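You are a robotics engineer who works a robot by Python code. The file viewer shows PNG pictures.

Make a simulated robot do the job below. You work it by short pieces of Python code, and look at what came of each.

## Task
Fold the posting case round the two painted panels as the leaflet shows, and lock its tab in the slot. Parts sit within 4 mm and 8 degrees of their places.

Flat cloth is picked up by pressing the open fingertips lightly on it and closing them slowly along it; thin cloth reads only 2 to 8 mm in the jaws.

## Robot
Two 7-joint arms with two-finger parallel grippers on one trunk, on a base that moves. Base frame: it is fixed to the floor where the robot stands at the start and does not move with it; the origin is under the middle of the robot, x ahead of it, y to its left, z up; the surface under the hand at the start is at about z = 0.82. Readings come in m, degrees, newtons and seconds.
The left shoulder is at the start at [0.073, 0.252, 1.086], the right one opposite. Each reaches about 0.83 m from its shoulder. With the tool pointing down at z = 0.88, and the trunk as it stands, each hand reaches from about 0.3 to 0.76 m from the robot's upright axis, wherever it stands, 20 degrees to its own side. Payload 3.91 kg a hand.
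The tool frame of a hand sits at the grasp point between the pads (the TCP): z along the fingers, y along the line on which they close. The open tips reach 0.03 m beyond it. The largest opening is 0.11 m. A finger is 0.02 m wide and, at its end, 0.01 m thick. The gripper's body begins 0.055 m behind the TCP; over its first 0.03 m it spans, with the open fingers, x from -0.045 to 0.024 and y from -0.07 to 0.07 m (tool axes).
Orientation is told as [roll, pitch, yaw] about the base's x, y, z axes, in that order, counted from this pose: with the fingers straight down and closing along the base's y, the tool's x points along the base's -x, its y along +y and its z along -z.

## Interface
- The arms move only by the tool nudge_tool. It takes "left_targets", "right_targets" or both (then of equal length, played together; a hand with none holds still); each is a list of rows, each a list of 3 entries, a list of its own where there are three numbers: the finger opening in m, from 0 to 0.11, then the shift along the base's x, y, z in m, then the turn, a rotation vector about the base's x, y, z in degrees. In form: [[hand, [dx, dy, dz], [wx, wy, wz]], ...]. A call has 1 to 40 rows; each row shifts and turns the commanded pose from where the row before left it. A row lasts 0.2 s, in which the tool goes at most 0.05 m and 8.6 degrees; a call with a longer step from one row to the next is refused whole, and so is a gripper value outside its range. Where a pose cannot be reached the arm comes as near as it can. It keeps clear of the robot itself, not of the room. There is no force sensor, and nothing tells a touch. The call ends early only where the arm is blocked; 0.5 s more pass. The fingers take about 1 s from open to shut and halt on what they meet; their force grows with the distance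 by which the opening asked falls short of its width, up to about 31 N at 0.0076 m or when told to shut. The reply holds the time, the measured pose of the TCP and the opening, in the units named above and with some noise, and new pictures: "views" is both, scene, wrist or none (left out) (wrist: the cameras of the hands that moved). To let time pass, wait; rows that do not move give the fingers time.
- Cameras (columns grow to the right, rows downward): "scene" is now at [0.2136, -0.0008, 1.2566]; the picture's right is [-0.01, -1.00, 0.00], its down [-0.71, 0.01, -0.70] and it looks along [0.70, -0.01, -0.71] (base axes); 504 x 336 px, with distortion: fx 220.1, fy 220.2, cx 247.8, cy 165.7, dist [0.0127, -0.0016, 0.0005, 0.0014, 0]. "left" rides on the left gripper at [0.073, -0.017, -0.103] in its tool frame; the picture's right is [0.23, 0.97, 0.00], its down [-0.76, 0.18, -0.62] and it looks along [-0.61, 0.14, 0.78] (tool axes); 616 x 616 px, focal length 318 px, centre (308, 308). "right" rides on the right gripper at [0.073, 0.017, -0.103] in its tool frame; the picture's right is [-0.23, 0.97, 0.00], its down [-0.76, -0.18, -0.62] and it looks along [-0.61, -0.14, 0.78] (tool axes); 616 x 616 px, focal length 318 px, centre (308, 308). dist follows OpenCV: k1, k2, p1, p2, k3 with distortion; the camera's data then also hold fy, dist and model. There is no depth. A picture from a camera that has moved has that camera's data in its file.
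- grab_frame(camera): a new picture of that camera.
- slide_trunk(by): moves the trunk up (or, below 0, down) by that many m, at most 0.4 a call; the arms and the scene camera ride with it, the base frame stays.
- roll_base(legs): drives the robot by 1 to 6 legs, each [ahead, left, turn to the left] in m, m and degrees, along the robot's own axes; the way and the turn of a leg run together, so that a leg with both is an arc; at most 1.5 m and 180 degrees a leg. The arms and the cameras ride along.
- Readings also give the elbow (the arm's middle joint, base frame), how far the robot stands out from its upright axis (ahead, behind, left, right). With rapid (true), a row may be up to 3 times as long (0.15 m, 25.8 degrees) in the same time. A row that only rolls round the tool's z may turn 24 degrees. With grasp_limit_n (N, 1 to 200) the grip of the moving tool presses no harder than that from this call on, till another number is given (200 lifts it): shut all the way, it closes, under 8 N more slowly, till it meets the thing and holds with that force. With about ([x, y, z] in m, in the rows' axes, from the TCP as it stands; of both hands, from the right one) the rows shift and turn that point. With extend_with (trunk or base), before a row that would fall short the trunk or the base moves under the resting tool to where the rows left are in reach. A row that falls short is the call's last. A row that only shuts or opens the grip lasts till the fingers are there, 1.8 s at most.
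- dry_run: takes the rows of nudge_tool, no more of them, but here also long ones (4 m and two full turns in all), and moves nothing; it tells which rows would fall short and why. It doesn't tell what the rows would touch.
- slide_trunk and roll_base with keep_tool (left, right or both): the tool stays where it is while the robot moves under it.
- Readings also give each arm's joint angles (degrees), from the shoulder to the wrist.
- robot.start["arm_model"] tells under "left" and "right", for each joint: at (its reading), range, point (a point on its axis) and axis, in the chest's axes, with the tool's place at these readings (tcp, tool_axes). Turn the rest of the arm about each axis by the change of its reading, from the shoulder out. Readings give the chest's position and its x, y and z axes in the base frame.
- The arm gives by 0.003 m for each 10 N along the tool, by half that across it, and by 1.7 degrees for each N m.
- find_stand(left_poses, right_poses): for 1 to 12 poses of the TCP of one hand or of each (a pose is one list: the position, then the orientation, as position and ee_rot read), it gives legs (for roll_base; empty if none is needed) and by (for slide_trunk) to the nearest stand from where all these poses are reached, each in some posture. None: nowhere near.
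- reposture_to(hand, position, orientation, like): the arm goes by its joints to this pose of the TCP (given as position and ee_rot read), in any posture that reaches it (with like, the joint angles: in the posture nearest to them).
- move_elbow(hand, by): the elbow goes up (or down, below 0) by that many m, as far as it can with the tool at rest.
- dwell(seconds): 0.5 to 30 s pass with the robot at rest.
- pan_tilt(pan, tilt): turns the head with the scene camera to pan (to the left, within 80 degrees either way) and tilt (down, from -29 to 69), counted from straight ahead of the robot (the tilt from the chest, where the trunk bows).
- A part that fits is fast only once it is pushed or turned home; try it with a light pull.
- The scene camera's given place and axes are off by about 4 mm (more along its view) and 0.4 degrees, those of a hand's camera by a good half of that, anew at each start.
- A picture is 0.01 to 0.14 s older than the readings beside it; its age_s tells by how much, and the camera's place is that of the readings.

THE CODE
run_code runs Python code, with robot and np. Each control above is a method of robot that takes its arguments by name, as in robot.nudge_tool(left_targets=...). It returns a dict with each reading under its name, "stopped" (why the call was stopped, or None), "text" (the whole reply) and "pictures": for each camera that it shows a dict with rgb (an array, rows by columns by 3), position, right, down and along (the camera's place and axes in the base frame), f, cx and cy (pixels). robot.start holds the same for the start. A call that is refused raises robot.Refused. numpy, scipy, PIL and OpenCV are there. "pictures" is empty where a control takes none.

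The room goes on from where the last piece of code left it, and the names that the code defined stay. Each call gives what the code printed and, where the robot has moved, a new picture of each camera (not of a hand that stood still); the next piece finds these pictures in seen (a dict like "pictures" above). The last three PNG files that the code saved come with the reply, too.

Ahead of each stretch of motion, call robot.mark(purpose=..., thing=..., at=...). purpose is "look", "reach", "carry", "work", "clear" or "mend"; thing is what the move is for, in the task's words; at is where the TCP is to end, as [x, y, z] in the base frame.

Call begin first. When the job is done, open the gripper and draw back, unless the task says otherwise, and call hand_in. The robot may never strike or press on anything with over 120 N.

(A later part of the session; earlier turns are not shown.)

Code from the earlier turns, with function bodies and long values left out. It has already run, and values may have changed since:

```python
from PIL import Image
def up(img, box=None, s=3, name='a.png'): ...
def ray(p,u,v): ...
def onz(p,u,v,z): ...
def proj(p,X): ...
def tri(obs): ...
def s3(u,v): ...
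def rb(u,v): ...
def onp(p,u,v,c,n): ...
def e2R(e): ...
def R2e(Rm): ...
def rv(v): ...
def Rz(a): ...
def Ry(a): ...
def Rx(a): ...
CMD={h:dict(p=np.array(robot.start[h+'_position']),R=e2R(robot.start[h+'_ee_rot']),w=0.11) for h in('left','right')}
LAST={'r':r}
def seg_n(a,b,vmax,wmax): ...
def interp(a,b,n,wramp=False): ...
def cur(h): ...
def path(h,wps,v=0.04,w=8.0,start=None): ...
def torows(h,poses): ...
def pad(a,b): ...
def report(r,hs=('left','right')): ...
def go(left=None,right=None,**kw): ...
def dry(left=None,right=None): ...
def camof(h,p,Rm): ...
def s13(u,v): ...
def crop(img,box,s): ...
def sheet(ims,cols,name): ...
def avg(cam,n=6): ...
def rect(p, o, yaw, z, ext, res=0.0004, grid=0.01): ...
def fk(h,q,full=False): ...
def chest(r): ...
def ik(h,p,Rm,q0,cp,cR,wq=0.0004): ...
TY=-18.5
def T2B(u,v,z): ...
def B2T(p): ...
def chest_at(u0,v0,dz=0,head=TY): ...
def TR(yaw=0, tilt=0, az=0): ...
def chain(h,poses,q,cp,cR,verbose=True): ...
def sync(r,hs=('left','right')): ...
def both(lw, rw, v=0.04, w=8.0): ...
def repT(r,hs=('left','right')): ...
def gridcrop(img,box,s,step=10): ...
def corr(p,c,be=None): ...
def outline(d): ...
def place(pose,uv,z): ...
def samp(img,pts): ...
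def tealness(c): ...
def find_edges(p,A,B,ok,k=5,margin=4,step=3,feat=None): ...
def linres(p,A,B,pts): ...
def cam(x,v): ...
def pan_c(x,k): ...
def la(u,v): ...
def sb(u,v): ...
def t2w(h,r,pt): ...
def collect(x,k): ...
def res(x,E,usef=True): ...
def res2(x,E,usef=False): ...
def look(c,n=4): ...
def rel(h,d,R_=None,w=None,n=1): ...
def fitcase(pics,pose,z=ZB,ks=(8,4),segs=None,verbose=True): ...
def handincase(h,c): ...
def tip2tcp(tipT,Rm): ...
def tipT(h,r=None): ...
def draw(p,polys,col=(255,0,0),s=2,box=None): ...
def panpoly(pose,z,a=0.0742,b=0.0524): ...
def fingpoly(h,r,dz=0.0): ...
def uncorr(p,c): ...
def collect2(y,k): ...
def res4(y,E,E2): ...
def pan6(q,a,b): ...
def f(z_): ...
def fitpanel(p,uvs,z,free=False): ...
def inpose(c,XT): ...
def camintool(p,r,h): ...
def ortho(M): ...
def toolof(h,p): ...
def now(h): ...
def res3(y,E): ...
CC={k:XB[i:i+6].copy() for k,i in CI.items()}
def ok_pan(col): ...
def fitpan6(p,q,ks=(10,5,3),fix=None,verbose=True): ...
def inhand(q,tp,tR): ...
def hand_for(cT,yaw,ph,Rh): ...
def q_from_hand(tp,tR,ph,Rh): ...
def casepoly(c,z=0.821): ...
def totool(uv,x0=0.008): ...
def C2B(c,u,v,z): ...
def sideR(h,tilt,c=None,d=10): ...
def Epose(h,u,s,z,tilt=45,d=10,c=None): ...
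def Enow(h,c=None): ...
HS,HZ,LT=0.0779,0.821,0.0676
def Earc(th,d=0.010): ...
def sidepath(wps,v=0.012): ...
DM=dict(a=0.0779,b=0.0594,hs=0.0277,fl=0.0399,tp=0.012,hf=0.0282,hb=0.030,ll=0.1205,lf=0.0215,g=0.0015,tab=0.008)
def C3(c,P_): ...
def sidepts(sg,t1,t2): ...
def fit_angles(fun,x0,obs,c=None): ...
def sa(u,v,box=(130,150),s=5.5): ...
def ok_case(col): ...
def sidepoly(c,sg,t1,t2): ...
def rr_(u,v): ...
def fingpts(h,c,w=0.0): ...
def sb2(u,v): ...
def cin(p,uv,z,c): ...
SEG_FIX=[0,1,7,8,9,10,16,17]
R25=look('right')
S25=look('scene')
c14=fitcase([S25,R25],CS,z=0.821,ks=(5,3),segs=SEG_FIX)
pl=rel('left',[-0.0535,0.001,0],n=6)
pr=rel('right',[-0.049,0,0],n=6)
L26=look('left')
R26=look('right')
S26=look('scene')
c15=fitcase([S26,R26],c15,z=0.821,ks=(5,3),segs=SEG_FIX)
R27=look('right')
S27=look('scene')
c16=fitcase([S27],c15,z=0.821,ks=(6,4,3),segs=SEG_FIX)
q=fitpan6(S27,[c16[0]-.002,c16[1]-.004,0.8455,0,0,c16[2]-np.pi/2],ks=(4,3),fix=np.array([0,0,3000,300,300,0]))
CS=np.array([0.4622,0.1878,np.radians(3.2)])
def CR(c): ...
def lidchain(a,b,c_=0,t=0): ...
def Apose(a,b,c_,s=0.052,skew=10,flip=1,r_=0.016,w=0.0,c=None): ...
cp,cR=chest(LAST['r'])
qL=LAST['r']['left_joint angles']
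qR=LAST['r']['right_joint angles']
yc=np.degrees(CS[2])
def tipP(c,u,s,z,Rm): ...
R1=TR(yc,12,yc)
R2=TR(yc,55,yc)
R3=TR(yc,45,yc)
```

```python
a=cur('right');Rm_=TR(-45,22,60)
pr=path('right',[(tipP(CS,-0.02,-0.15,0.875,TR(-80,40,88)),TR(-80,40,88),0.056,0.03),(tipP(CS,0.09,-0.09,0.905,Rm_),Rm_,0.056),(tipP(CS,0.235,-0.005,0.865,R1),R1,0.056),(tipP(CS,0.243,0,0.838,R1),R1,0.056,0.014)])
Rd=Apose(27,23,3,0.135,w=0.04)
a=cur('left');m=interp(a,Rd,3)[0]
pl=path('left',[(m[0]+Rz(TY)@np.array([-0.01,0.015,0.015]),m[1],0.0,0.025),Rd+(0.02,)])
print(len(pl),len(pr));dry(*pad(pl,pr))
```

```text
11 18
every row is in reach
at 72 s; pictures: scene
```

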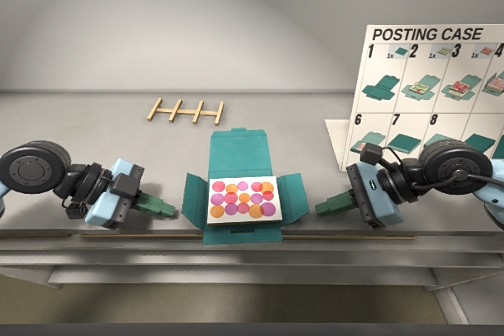

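```python
def boxpts(lo,hi,n=5):
    g=[np.linspace(lo[i],hi[i],n) for i in range(3)];G=np.stack(np.meshgrid(*g),-1).reshape(-1,3)
    return G[np.any((G==np.array(lo))|(G==np.array(hi)),1)]
def handpts(h,w=0.0,parts=False):
    s=1 if h=='right' else -1
    al=np.array([-0.6065,-0.141*s,0.7825]);ri=np.array([-0.2267*s,0.9739,0]);dn=np.cross(al,ri)
    cube=boxpts([-.021,-.021,-.042],[.021,.021,0.002])@np.stack([ri,dn,al])+np.array([0.073,0.017*s,-0.103])
    D={'cam':cube,'body':boxpts([-0.045,-0.07,-0.12],[0.024,0.07,-0.055],7),'box':boxpts([-0.066,-0.022,-0.16],[-0.04,0.022,-0.115]),'wrist':boxpts([-0.045,-0.045,-0.24],[0.045,0.045,-0.12],6)}
    D['f']=np.vstack([boxpts([-0.01,sg*w/2,0.004],[0.01,sg*(w/2+0.0112),0.03],5) for sg in(1,-1)]+[boxpts([-0.0115,sg*w/2,-0.055],[0.0115,sg*(w/2+0.015),0.004],6) for sg in(1,-1)])
    return D if parts else np.vstack(list(D.values()))
def world(h,pose,part=None):
    P_=handpts(h,pose[2],True)[part] if part else handpts(h,pose[2]);return P_@pose[1].T+pose[0]
def tableclear(h,ps):
    out=[]
    for q_ in ps:
        X=world(h,q_)@Rz(TY);m=X[:,0]>0.397;out.append(X[m,2].min()-0.82 if m.any() else 9)
    return np.round(np.array(out)*1000)
from scipy.spatial import cKDTree
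def quadpts(Q,n=12): 
    a=np.linspace(0,1,n)[:,None,None];b=np.linspace(0,1,n)[None,:,None]
    return ((Q[0]*(1-a)+Q[1]*a)*(1-b)+(Q[3]*(1-a)+Q[2]*a)*b).reshape(-1,3)
def sidecloud(c,tl=(60,0),tr=(37,0)):
    o=[]
    for sg,t in((1,tl),(-1,tr)):
        Q=C3(c,sidepts(sg,*t));o+=[quadpts(Q[[0,1,4,5]]),quadpts(Q[[1,2,3,4]])]
    return np.vstack(o)
def clear(h,ps,cloud): 
    T_=cKDTree(cloud);return np.round([T_.query(world(h,q_))[0].min()*1000 for q_ in ps])
def handgap(pl,pr):
    pl,pr=pad(pl,pr);return np.round([cKDTree(world('left',a)).query(world('right',b))[0].min()*1000 for a,b in zip(pl,pr)])
print(tableclear('left',pl),tableclear('right',pr));print(clear('left',pl,sidecloud(CS)),clear('right',pr,sidecloud(CS)));print(handgap(pl,pr))
ok=min(tableclear('left',pl).min(),tableclear('right',pr).min(),clear('left',pl,sidecloud(CS)).min(),clear('right',pr,sidecloud(CS)).min(),handgap(pl,pr).min())>6
if ok:
    robot.mark(purpose="reach",thing="tab of the posting case",at=list(tipP(CS,0.243,0,0.823,R1)))
    r=go(pl,pr)
    R28=look('right');L28=look('left');S28=look('scene')
    gridcrop(R28['rgb'],(120,60,500,330),3.9,10).save('a.png')
```

```text
[25. 40. 53. 51. 49. 48. 48. 48. 48. 49. 51.] [27. 43. 46. 50. 54. 59. 64. 70. 66. 62. 57. 53. 49. 46. 43. 34. 25. 16.]
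[ 35.  34.  40.  44.  46.  49.  57.  70.  86. 104. 122.] [ 13.  20.  17.  15.  15.  18.  22.  38.  48.  62.  80. 102. 125. 143. 139. 133. 127. 122.]
[285. 285. 276. 260. 244. 228. 213. 198. 180. 155. 132. 113.  97.  84.  69.  67.  65.  63.]
left p [0.7125 0.1428 0.9441] err mm [ 1.1 -0.8  0.2] rot [-76.7, -51.9, -31.9] err [ 0.1 -0.1 -0. ] w 0.04 q [90.7, 40.0, -55.6, 65.9, 144.7, -75.3, -47.5] elb [0.5184, 0.478, 0.9718]
right p [ 0.7249 -0.0337  0.867 ] err mm [-1.4 -2.7 -0.3] rot [-0.2, -11.7, -15.2] err [-0.1  0.3  0.1] w 0.0555 q [117.3, -8.8, -91.2, 35.9, -99.3, 78.3, -137.3] elb [0.3999, -0.1288, 1.0687]
t 76.4 stopped None chest [0.1297, 0.1386, 1.0987]
at 76 s; pictures: scene, right, left, a.png
```

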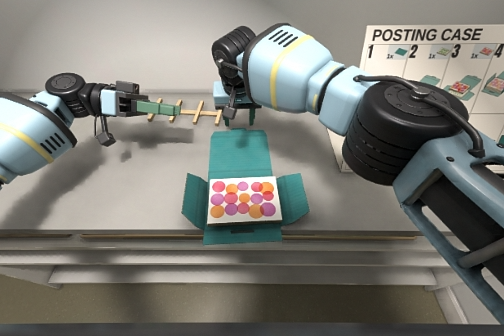

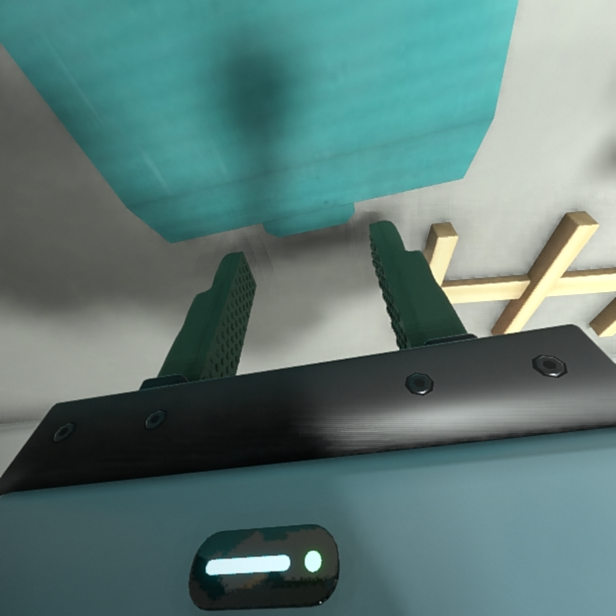

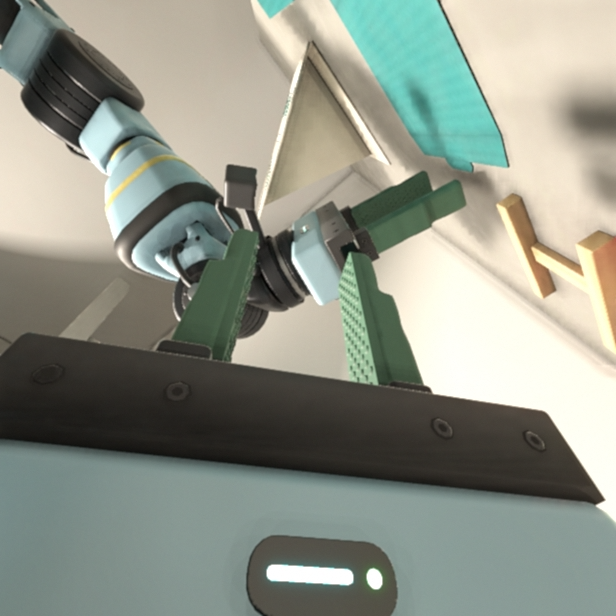

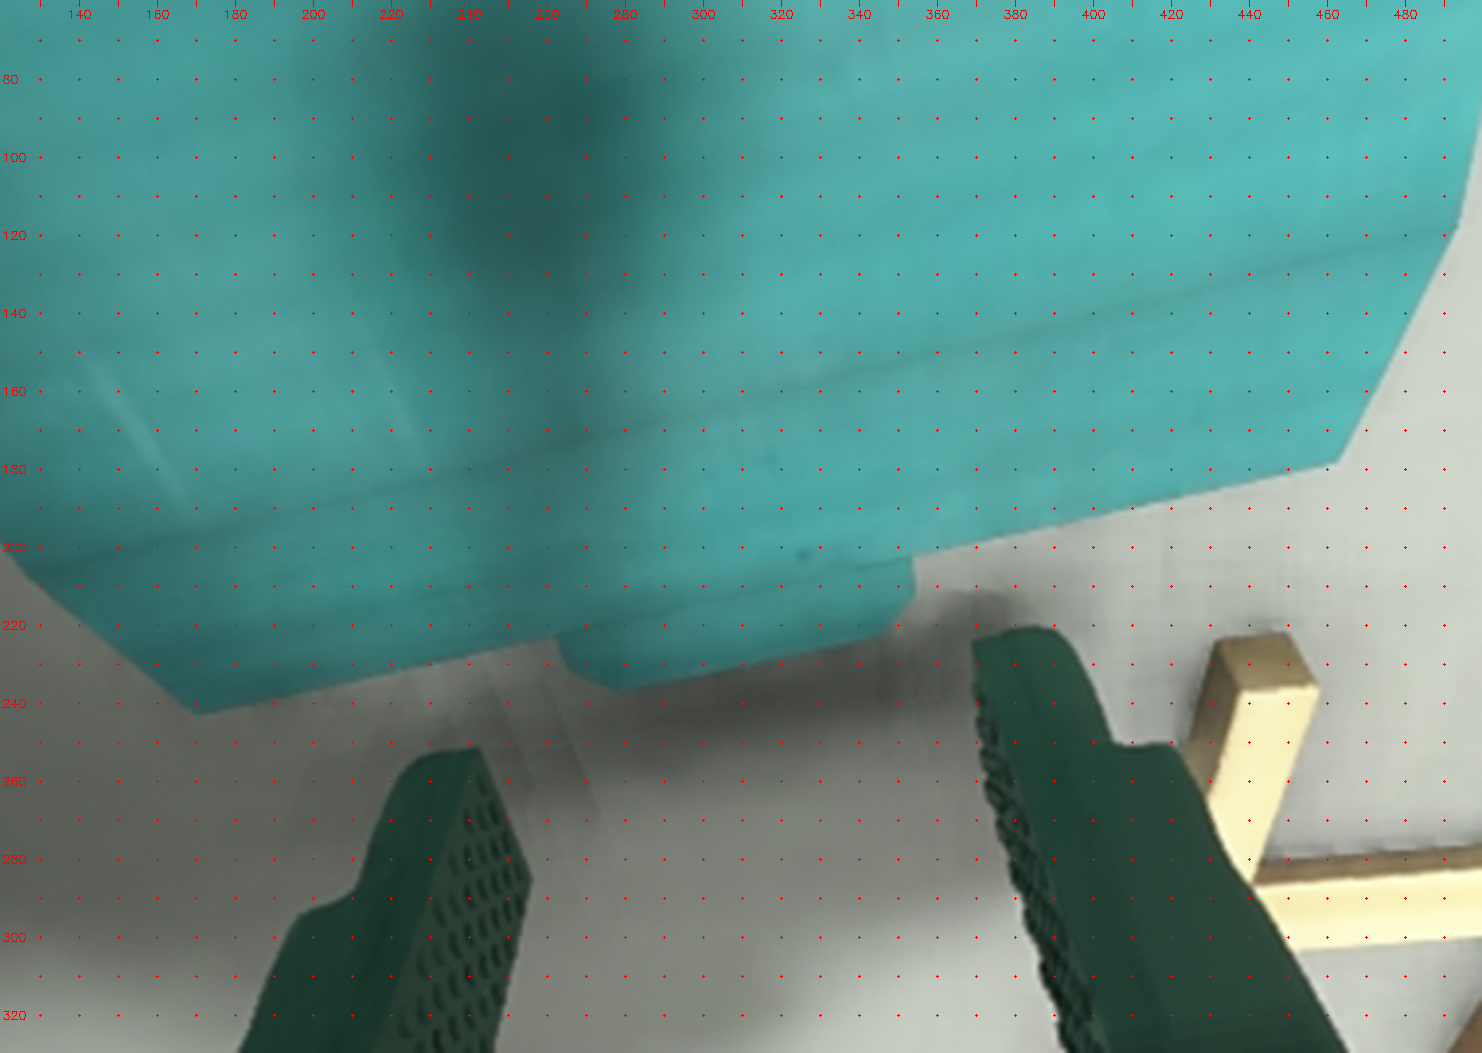

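```python
pts=dict(crR=(128,208),crL=(493,118),endR=(170.5,242.7),endL=(463,178),rootR=(261.5,222.7),rootL=(353.3,202.3),shR=(265,230),shL=(354.5,212),tipR=(278,237),tipL=(347,222))
for k,uv in pts.items(): print(k,cin(R28,uv,0.8215,CS))
tp,tR=now('right')
for uv in[(242.3,251.5),(256,285),(368.8,224)]: print('pad',(inpose(CS,B2T(onp(R28,*uv,tp+0.0297*tR[:,2],tR[:,2])))*1000).round(1))
print('tip',inpose(CS,B2T(tp+0.03*tR[:,2])),inpose(CS,tipT('right')))
Image.fromarray(rect(R28,T2B(*CS[:2],0),TY+yc,0.8215,(0.19,0.26,-0.09,0.09),0.00013,0.005)).save('a.png')
```

```text
crR [208.5 -77.4]
crL [208.4  76.8]
endR [230.5 -69.9]
endL [230.9  69.2]
rootR [230.7 -22.7]
rootL [230.8  21.2]
shR [235.1 -22.4]
shL [236.   21.2]
tipR [240.7 -17.5]
tipL [240.7  17. ]
pad [234.7 -32.6 834.9]
pad [253.5 -32.6 838.8]
pad [234.5  25.8 834.7]
tip [ 0.2442 -0.0033  0.8365] [ 0.2422 -0.003   0.8376]
at 76 s; pictures: a.png
```

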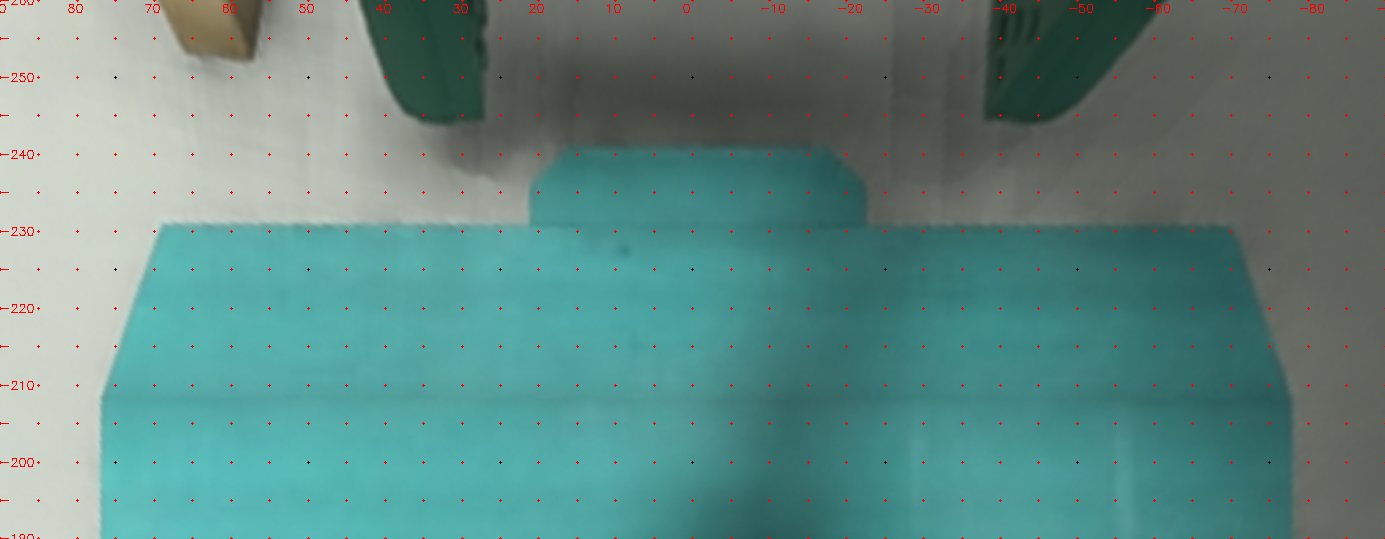

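```python
DM['lf']=0.0225;DM['tab']=0.0101;DM['ll']=0.1195
def relC(h,d,**k): return rel(h,Rz(np.degrees(CS[2]))@np.array(d,float),**k)
r=go(right=relC('right',[-0.0022,0.0027,-0.0125],w=0.054,n=2))
R29=look('right');tp,tR=now('right');print('tip',inpose(CS,B2T(tp+0.03*tR[:,2])),inpose(CS,tipT('right')))
gridcrop(R29['rgb'],(200,180,420,300),6.8,10).save('a.png')
```

```text
right p [ 0.7248 -0.0293  0.8543] err mm [-0.1 -1.4 -0.5] rot [0.1, -11.8, -15.3] err [0.1 0.2 0. ] w 0.0535 q [116.2, -9.0, -91.7, 35.9, -99.7, 77.3, -136.8] elb [0.3992, -0.1319, 1.0641]
t 77.3 stopped None chest [0.1296, 0.1386, 1.0988]
tip [ 0.2408 -0.0005  0.8241] [0.241  0.0013 0.8249]
at 77 s; pictures: scene, right, a.png
```

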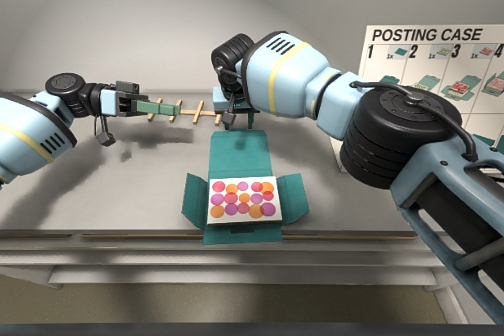

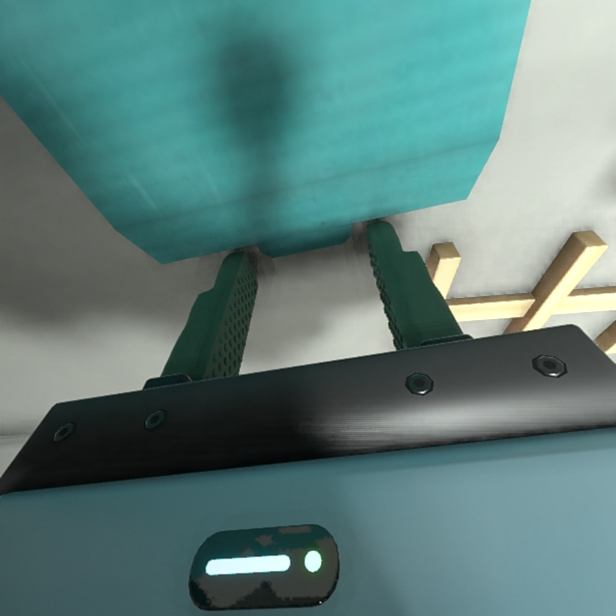

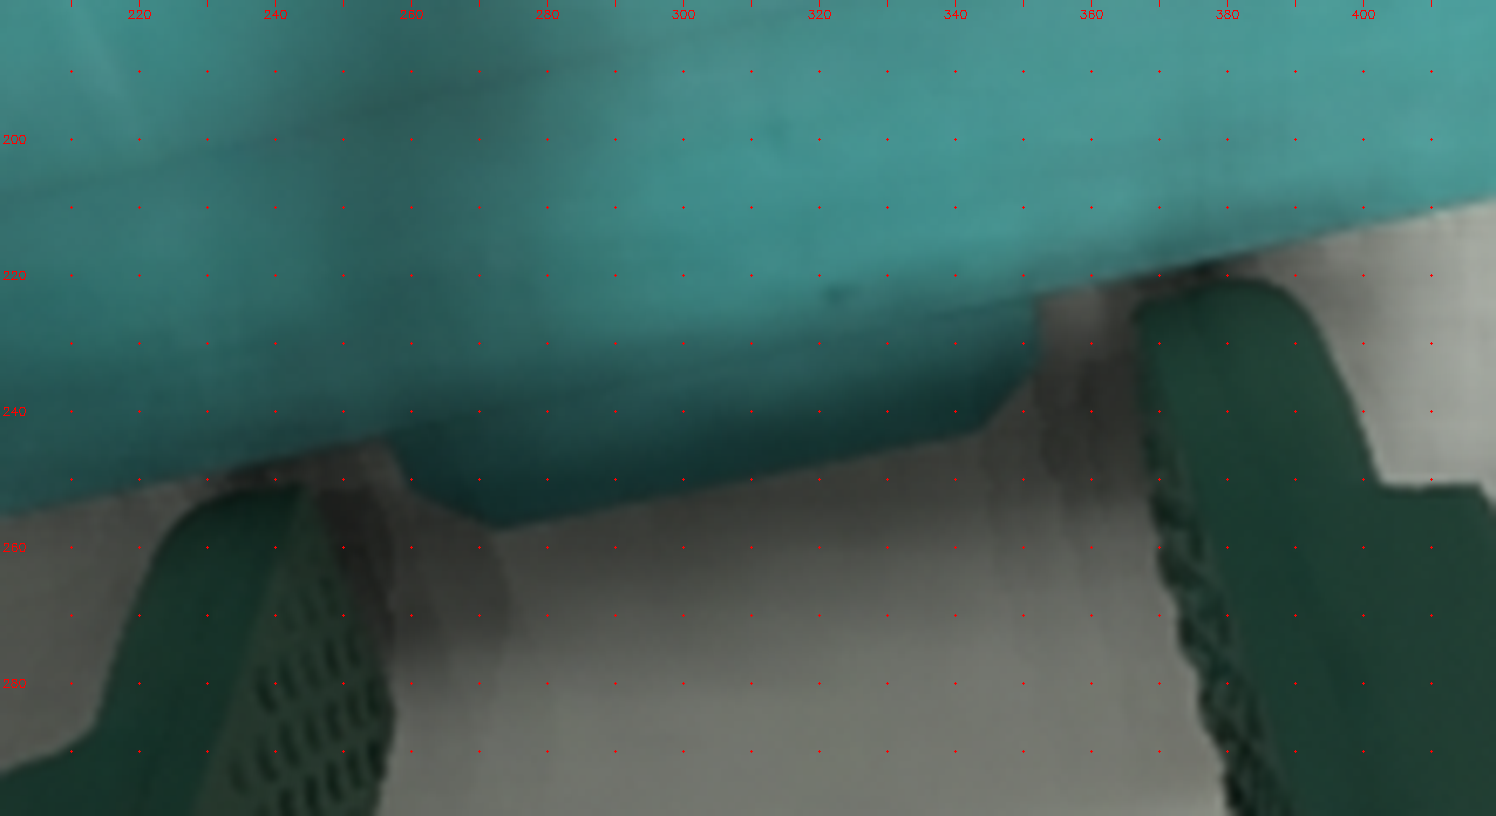

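```python
r=go(right=relC('right',[-0.0003,0.0003,-0.0036],n=1))
r=go(right=relC('right',[0,0,0],w=0.036),grasp_limit_n=9)
R30=look('right');print(inpose(CS,tipT('right')))
gridcrop(R30['rgb'],(200,180,420,300),6.8,10).save('a.png')
```

```text
right p [ 0.7249 -0.0289  0.8515] err mm [ 0.2 -1.4  0.3] rot [0.0, -11.7, -15.2] err [0.1 0.3 0.1] w 0.0535 q [115.9, -9.5, -91.8, 35.2, -99.8, 76.9, -137.1] elb [0.4021, -0.1244, 1.064]
t 78.0 stopped None chest [0.1297, 0.1387, 1.0987]
right p [ 0.7243 -0.0301  0.8522] err mm [-0.4 -2.6  1. ] rot [0.0, -11.8, -15.3] err [0.1 0.2 0. ] w 0.0435 q [115.9, -9.2, -91.8, 35.6, -99.9, 76.9, -136.9] elb [0.3974, -0.1295, 1.0609]
t 78.9 stopped None chest [0.1296, 0.1387, 1.0987]
[0.2407 0.0004 0.8228]
at 79 s; pictures: scene, right, a.png
```

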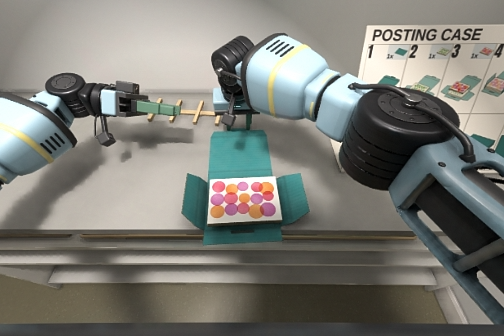

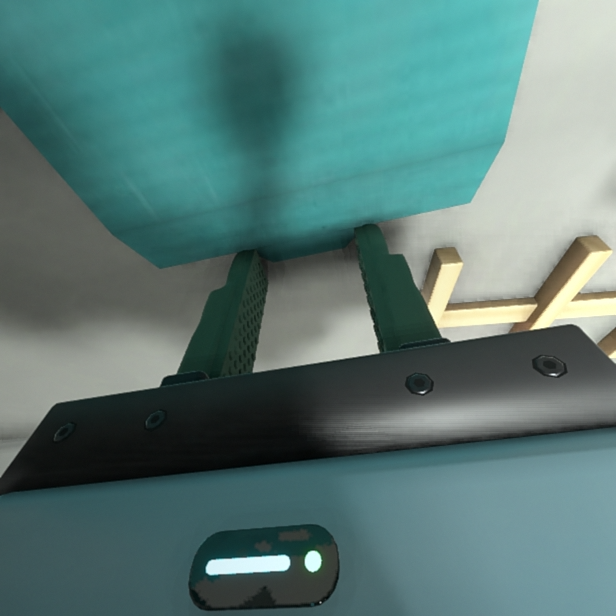

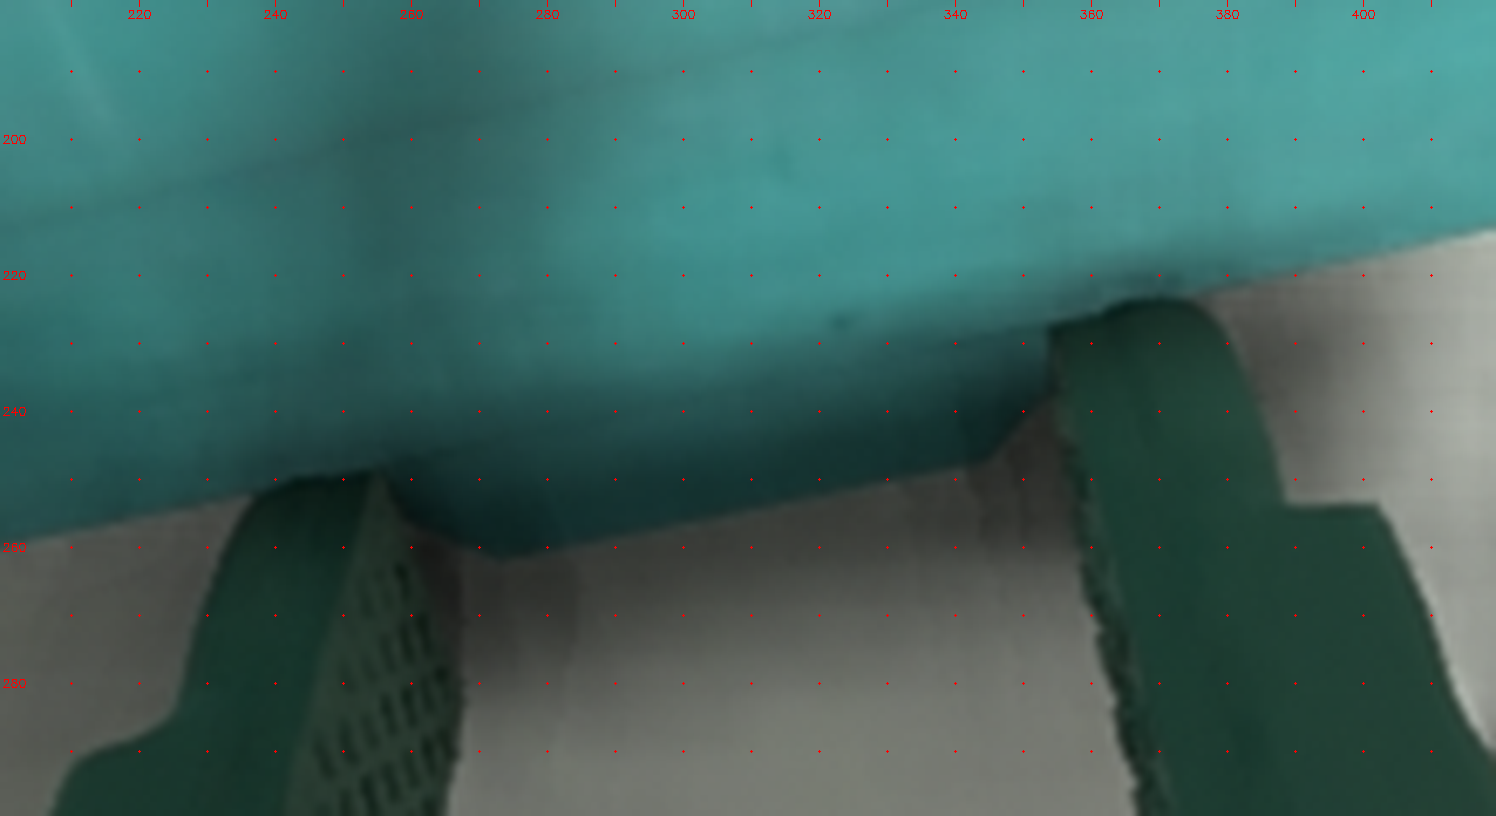

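```python
def tabframe(ang,c=None):
    c=CS if c is None else c
    P_=lidchain(*ang);g=sum(ang)
    return C3(c,[P_[3][0],0,P_[3][1]])[0],CR(c)@Ry(-g)
o0,F0=tabframe((0,0,0,0));G0=cur('right');G0=(G0[0]+[0,0,0.0007],G0[1],G0[2])
def Bpose(ang):
    o,F=tabframe(ang);D=F@F0.T;return (o+D@(G0[0]-o0),D@G0[1],G0[2])
def lift(f): return (24.5*f,21*f,2.5*f,0)
robot.mark(purpose="work",thing="lid of the posting case",at=list(Bpose(lift(1))[0]))
r=go(right=[Bpose(lift(f)) for f in(0.03,0.08,0.16,0.25)])
L31=look('left');R31=look('right');S31=look('scene')
def lidpts(a,b,c_,t):
    P_=lidchain(a,b,c_,t);hw=[0.0779,0.0779,0.0779,0.0703,0.0175]
    return np.array([(P_[i][0],sg*hw[i],P_[i][1]) for sg in(1,-1) for i in range(5)]+[(P_[3][0],sg*0.0221,P_[3][1]) for sg in(1,-1)])
def lidpoly(c,*ang):
    Q=C3(c,lidpts(*ang));return [Q[[0,1,2,3,8,7,6,5,0]],Q[[1,6]],Q[[2,7]],Q[[10,4,9,11]]]
draw(L31,lidpoly(CS,*lift(0.25)),s=3,box=(230,0,616,330)).save('a.png')
```

```text
right p [ 0.7145 -0.0259  0.8834] err mm [-1.  -0.9  0.1] rot [0.2, -23.7, -15.2] err [0.3 0.2 0.2] w 0.0435 q [119.9, 0.8, -95.2, 60.8, -108.7, 72.7, -119.0] elb [0.3928, -0.186, 1.0833]
t 80.3 stopped None chest [0.1298, 0.1388, 1.0987]
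at 80 s; pictures: scene, right, a.png
```

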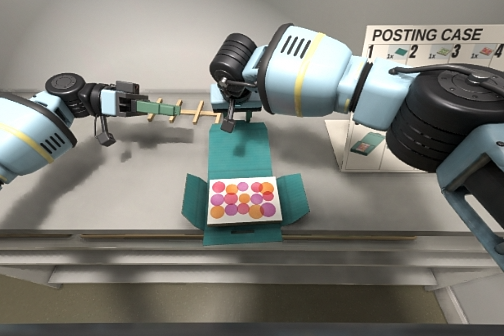

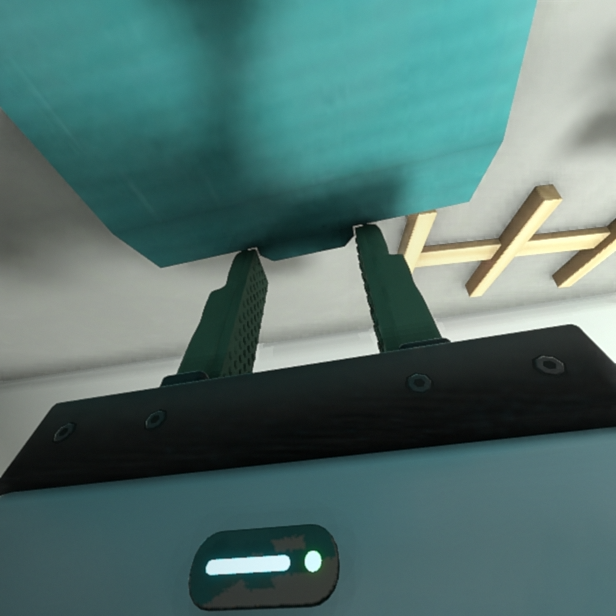

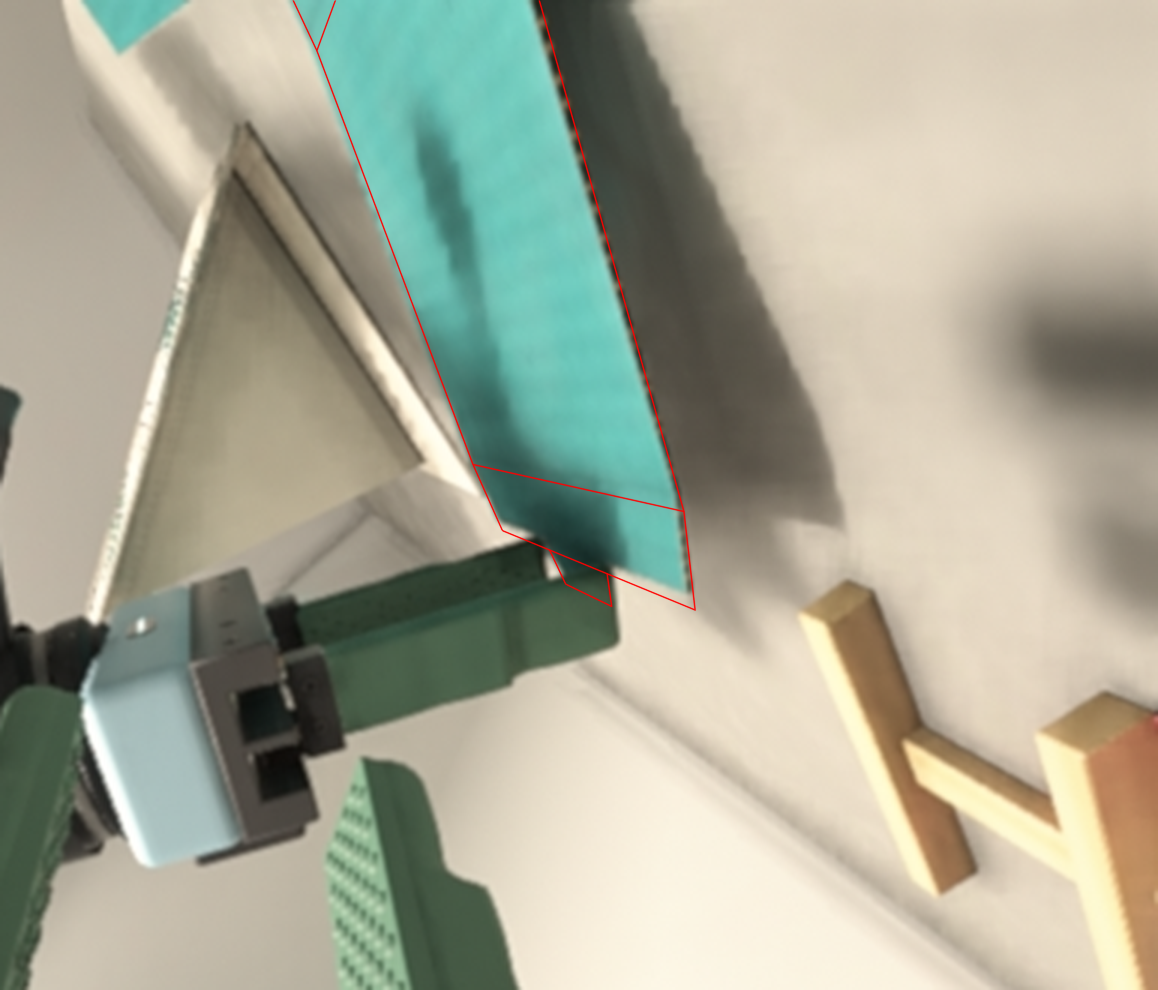

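```python
ps=[Bpose(lift(f)) for f in(0.36,0.5,0.64,0.78,0.9,1.0,1.08)]
print(handgap([cur('left')],ps),clear('right',ps,sidecloud(CS)));dry(right=ps)
r=go(right=ps)
L32=look('left');R32=look('right');S32=look('scene')
draw(L32,lidpoly(CS,*lift(1.08)),s=3.4,box=(130,0,530,330)).save('a.png')
draw(S32,[p for i,p in enumerate(casepoly(CS)) if i in[0,1,9,10]]+lidpoly(CS,*lift(1.08)),s=7,box=(150,85,330,255)).save('b.png')
```

```text
[60. 60. 60. 62. 67. 74. 80.] [95. 91. 88. 84. 80. 76. 73.]
every row is in reach
right p [ 0.6463 -0.0076  0.9642] err mm [-2.7 -0.8  0.4] rot [0.1, -63.6, -15.6] err [ 0.1  0.2 -0.2] w 0.0356 q [128.2, 10.2, -104.9, 103.8, -150.3, 82.7, -76.9] elb [0.3705, -0.2374, 1.122]
t 82.1 stopped None chest [0.1296, 0.1387, 1.0988]
at 82 s; pictures: scene, right, a.png, b.png
```

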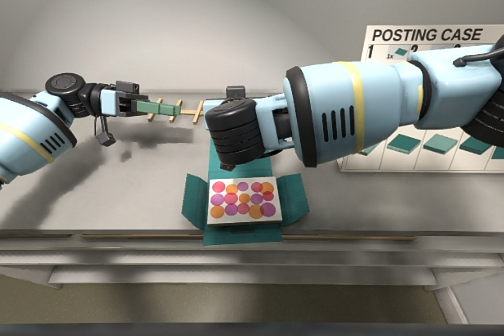

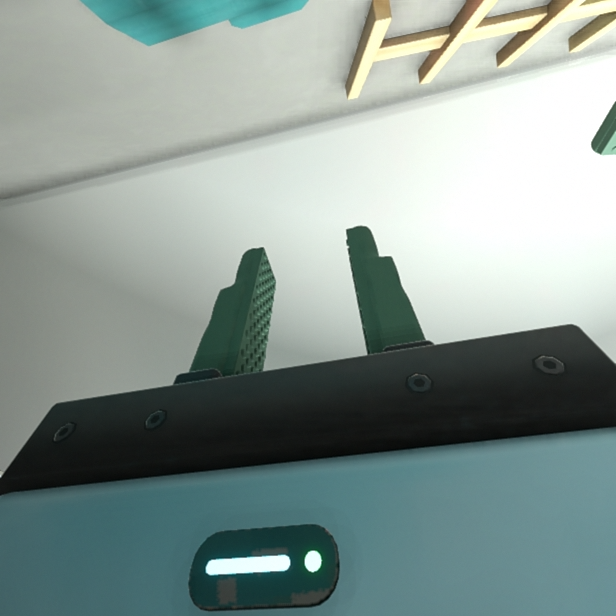

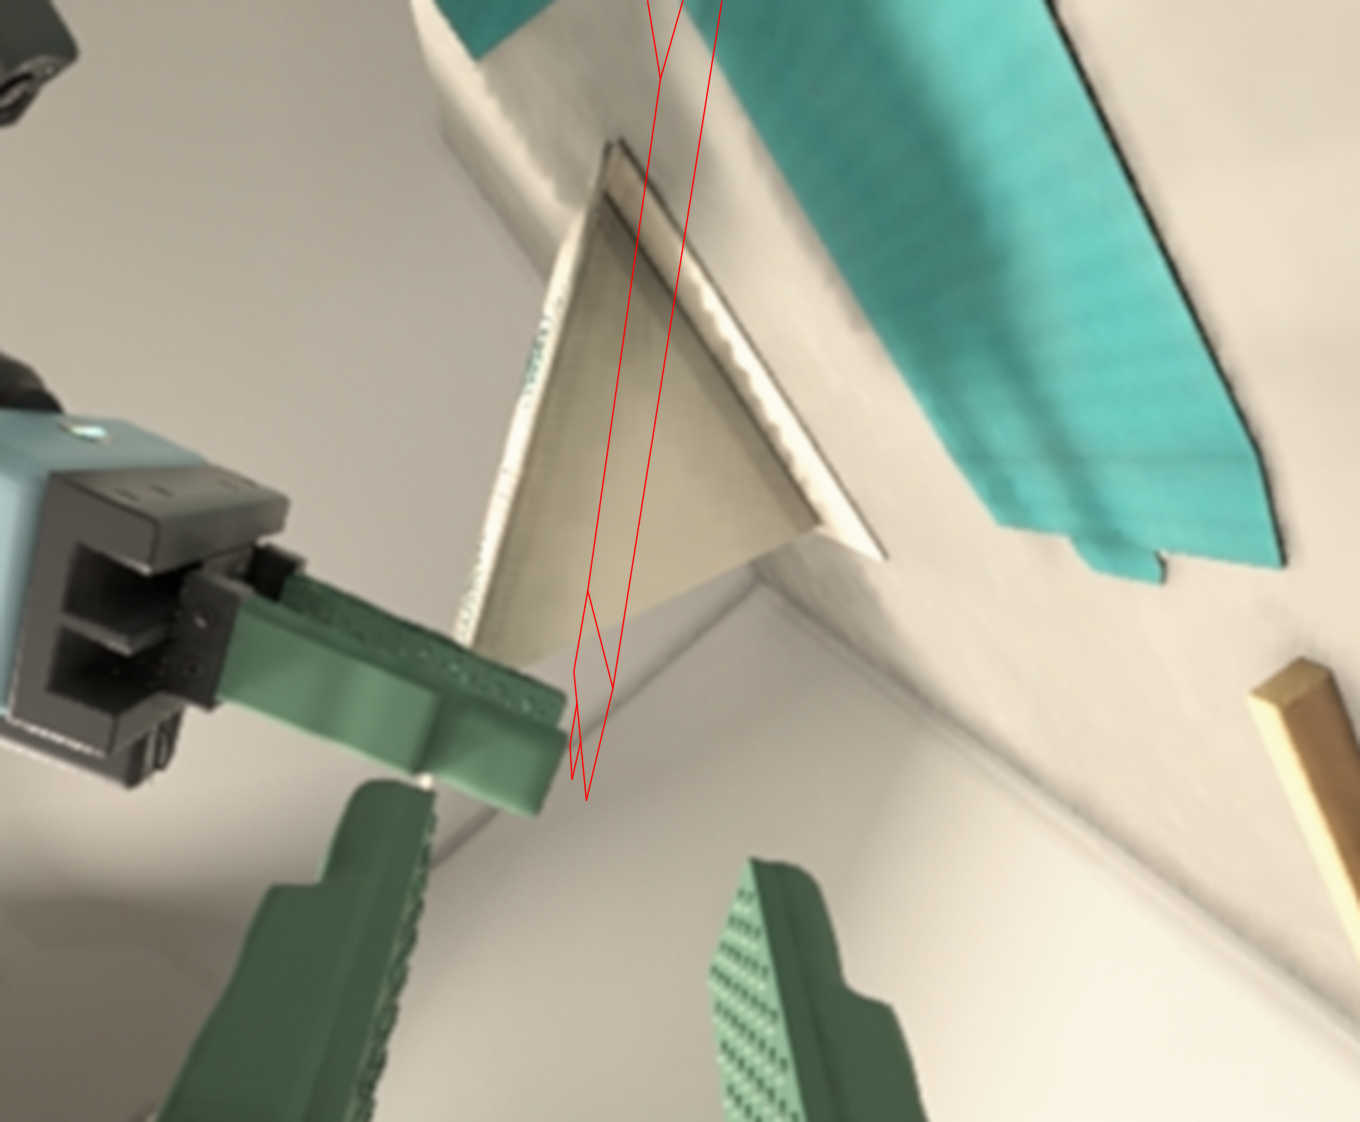

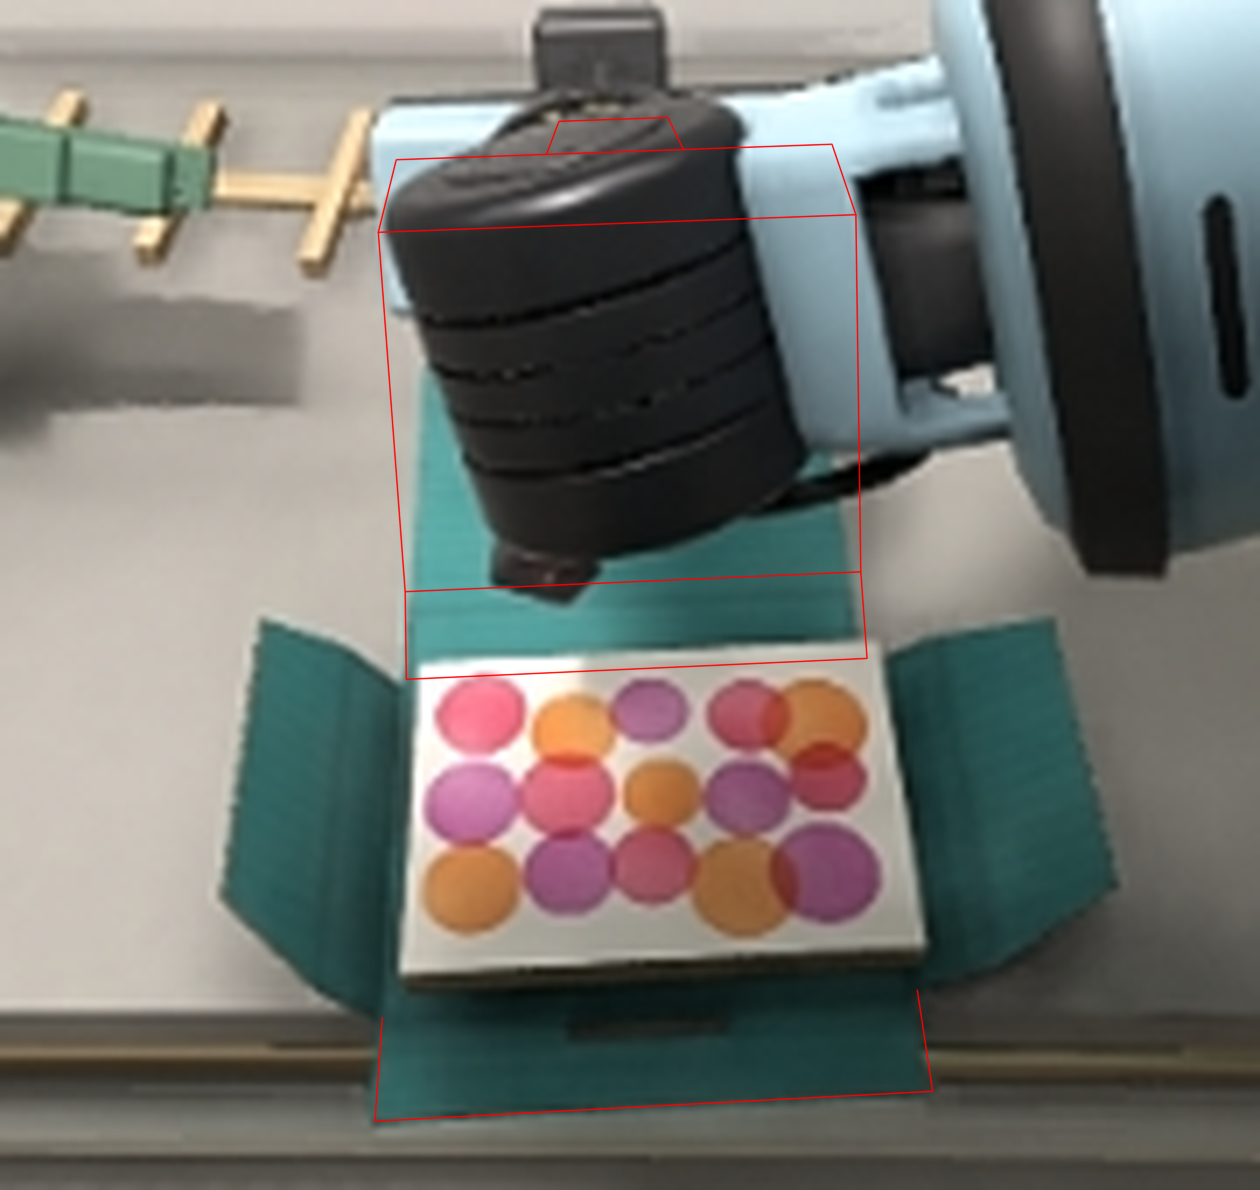

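```python
def Apose(a,b,c_,s=0.052,dip=0,r_=0.016,w=0.0,off=0.0,c=None):
    c=CS if c is None else c
    P_=lidchain(a,b,c_);g=np.radians(a+b+c_);e=np.array([np.cos(g),0,np.sin(g)]);n_=np.array([-np.sin(g),0,np.cos(g)])
    z=-np.cos(np.radians(dip))*np.array([0,1.,0])-np.sin(np.radians(dip))*n_
    Rm=CR(c)@np.stack([-e,np.cross(z,-e),z],1)
    tip=np.array([P_[2][0],s,P_[2][1]])+r_*e+off*n_
    return (C3(c,tip)[0]-0.03*Rm[:,2],Rm,w)
F1=lift(0.29)[:3]
Afork=Apose(*F1,dip=30,w=0.032,off=0.001);Await=Apose(*F1,s=0.105,dip=30,w=0.032,off=0.008)
pl=path('left',[Await+(0.02,)])
pre=(G0[0]+[0,0,0.012]+CR(CS)@np.array([0.001,0,0]),G0[1],0.054)
m=Bpose(lift(0.5));pr=path('right',[(m[0]+[0,0,0.005],m[1],0.054,0.025),pre+(0.025,),(G0[0]+[0,0,0.003],G0[1],0.054,0.01)])
print(tableclear('left',pl+[Afork]),clear('left',pl+[Afork],sidecloud(CS)),handgap(pl,pr),handgap([Afork],[Bpose(lift(0.29))]))
X=world('left',Afork)@Rz(TY);print('over rack',X[(X[:,0]>0.70)&(X[:,1]>0.25),2].min())
dry(*pad(pl+[Afork],pr))
cp,cR=chest(LAST['r'])
chain('left',[('now',)+cur('left')[:2],('wait',)+Await[:2],('fork',)+Afork[:2],('55',)+Apose(28,24,3,dip=14)[:2],('90',)+Apose(47,39,4)[:2],('flap',)+Apose(35,35,98)[:2],('over',)+Apose(88,45,48)[:2]],LAST['r']['left_joint angles'],cp,cR)
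```

```text
[55. 48. 39. 32. 25. 18. 12.] [125. 128. 134. 130. 123. 116.  81.] [75. 68. 62. 58. 52. 46. 34. 27.] [3.]
over rack 0.8472775228324045
every row is in reach
  left now [ 91  40 -56  66 145 -75 -47] err 0.0 0.0 elbow [0.34 0.62 0.97]
  left wait [100  39 -75  70 131 -54   2] err 0.0 0.0 elbow [0.36 0.61 1.  ]
  left fork [101  34 -77  69 129 -49   5] err 0.0 0.0 elbow [0.37 0.59 0.99]
  left 55 [ 84  42 -56  91 132 -39 -34] err 0.0 0.0 elbow [0.32 0.63 0.95]
  left 90 [ 73  42 -42 101 135 -49 -70] err 0.0 0.0 elbow [0.29 0.63 0.91]
  left flap [  66   32  -29   94  122  -61 -145] err 0.0 0.0 elbow [0.29 0.59 0.87]
  left over [  43   41  -23  125  117  -49 -152] err 0.0 0.0 elbow [0.18 0.64 0.84]
at 82 s; pictures: scene
```

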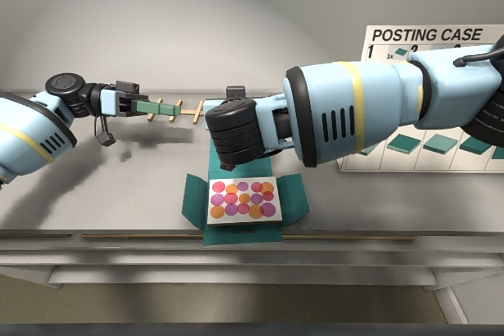

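```python
g=robot.grab_frame(camera='right')['pictures']['right'];tp,tR=toolof('right',g);Rc=corr(g,CC['right'])
for uv in[(578,325),(55,404),(0,490),(615,428)]: print(uv,(totool(uv,0.024)*1000).round(1),(totool(uv,0.02)*1000).round(1))
def gapparts(a,b):
    out=[]
    for ka in('cam','body','box','wrist','f'):
        for kb in('cam','body','box','wrist','f'):
            out.append((round(cKDTree(world('left',a,ka)).query(world('right',b,kb))[0].min()*1000),ka,kb))
    return sorted(out)[:3]
print(gapparts(Afork,Bpose(lift(0.29))))
for f_,dip,s_ in[(0.29,27,0.052),(0.33,25,0.052),(0.33,25,0.054),(0.36,23,0.054)]:
    A_=Apose(*lift(f_)[:3],s=s_,dip=dip,w=0.03,off=0.003);print(f_,dip,s_,tableclear('left',[A_]),gapparts(A_,Bpose(lift(f_))))
```

```text
(578, 325) [ 24.   55.1 -58.4] [ 20.   58.3 -54.9]
(55, 404) [ 24.  -55.  -57.7] [ 20.  -60.9 -54.1]
(0, 490) [ 24.  -53.3 -76.4] [ 20.  -59.  -74.3]
(615, 428) [ 24.   48.  -77.7] [ 20.   50.6 -75.7]
[(3, 'f', 'f'), (18, 'body', 'body'), (29, 'f', 'body')]
0.29 27 0.052 [10.] [(4, 'f', 'f'), (24, 'body', 'body'), (32, 'f', 'body')]
0.33 25 0.052 [10.] [(5, 'f', 'f'), (27, 'body', 'body'), (33, 'f', 'body')]
0.33 25 0.054 [10.] [(7, 'f', 'f'), (29, 'body', 'body'), (34, 'f', 'body')]
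0.36 23 0.054 [10.] [(8, 'f', 'f'), (32, 'body', 'body'), (36, 'f', 'body')]
at 82 s; pictures: none, as the robot has not moved
```

```python
def handpts(h,w=0.0,parts=False):
    s=1 if h=='right' else -1
    al=np.array([-0.6065,-0.141*s,0.7825]);ri=np.array([-0.2267*s,0.9739,0]);dn=np.cross(al,ri)
    cube=boxpts([-.021,-.021,-.042],[.021,.021,0.002])@np.stack([ri,dn,al])+np.array([0.073,0.017*s,-0.103]);hw=max(0.058,w/2+0.016)
    D={'cam':cube,'body':boxpts([-0.045,-hw,-0.12],[0.024,hw,-0.055],9),'box':boxpts([-0.066,-0.022,-0.16],[-0.04,0.022,-0.115]),'wrist':boxpts([-0.045,-0.045,-0.24],[0.045,0.045,-0.12],6)}
    D['f']=np.vstack([boxpts([-0.01,sg*w/2,0.004],[0.01,sg*(w/2+0.0112),0.03],7) for sg in(1,-1)]+[boxpts([-0.0115,sg*w/2,-0.055],[0.0115,sg*(w/2+0.015),0.004],9) for sg in(1,-1)])
    return D if parts else np.vstack(list(D.values()))
FF=0.29;F1=lift(FF)[:3]
Afork=Apose(*F1,s=0.054,dip=24,w=0.03,off=0.003,r_=0.009);Await=Apose(*F1,s=0.100,dip=24,w=0.03,off=0.005,r_=0.009)
print(tableclear('left',[Await,Afork]),gapparts(Afork,Bpose(lift(FF))))
pl=path('left',[Await+(0.02,)])
robot.mark(purpose="mend",thing="tab of the posting case",at=list(G0[0]))
r=go(pl,pr)
R33=look('right');print(inpose(CS,tipT('right')))
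gridcrop(R33['rgb'],(200,180,420,300),6.8,10).save('a.png')
```

```text
[13. 11.] [(8, 'f', 'f'), (38, 'f', 'body'), (47, 'body', 'body')]
left p [0.7351 0.0983 0.8713] err mm [ 0.9 -0.6  0.4] rot [-66.1, -14.1, -15.5] err [-0.1 -0.1 -0.2] w 0.03 q [92.9, 37.6, -65.8, 67.5, 131.6, -57.3, -2.8] elb [0.523, 0.4636, 0.9678]
right p [ 0.7233 -0.0298  0.8556] err mm [-1.4 -2.3  0.7] rot [0.4, -11.9, -15.1] err [ 0.4 -0.   0.3] w 0.0538 q [116.8, -8.7, -93.2, 36.6, -98.1, 76.5, -136.4] elb [0.3999, -0.1328, 1.0689]
t 84.2 stopped None chest [0.1296, 0.1385, 1.0988]
[0.2398 0.0006 0.8262]
at 84 s; pictures: scene, right, left, a.png
```

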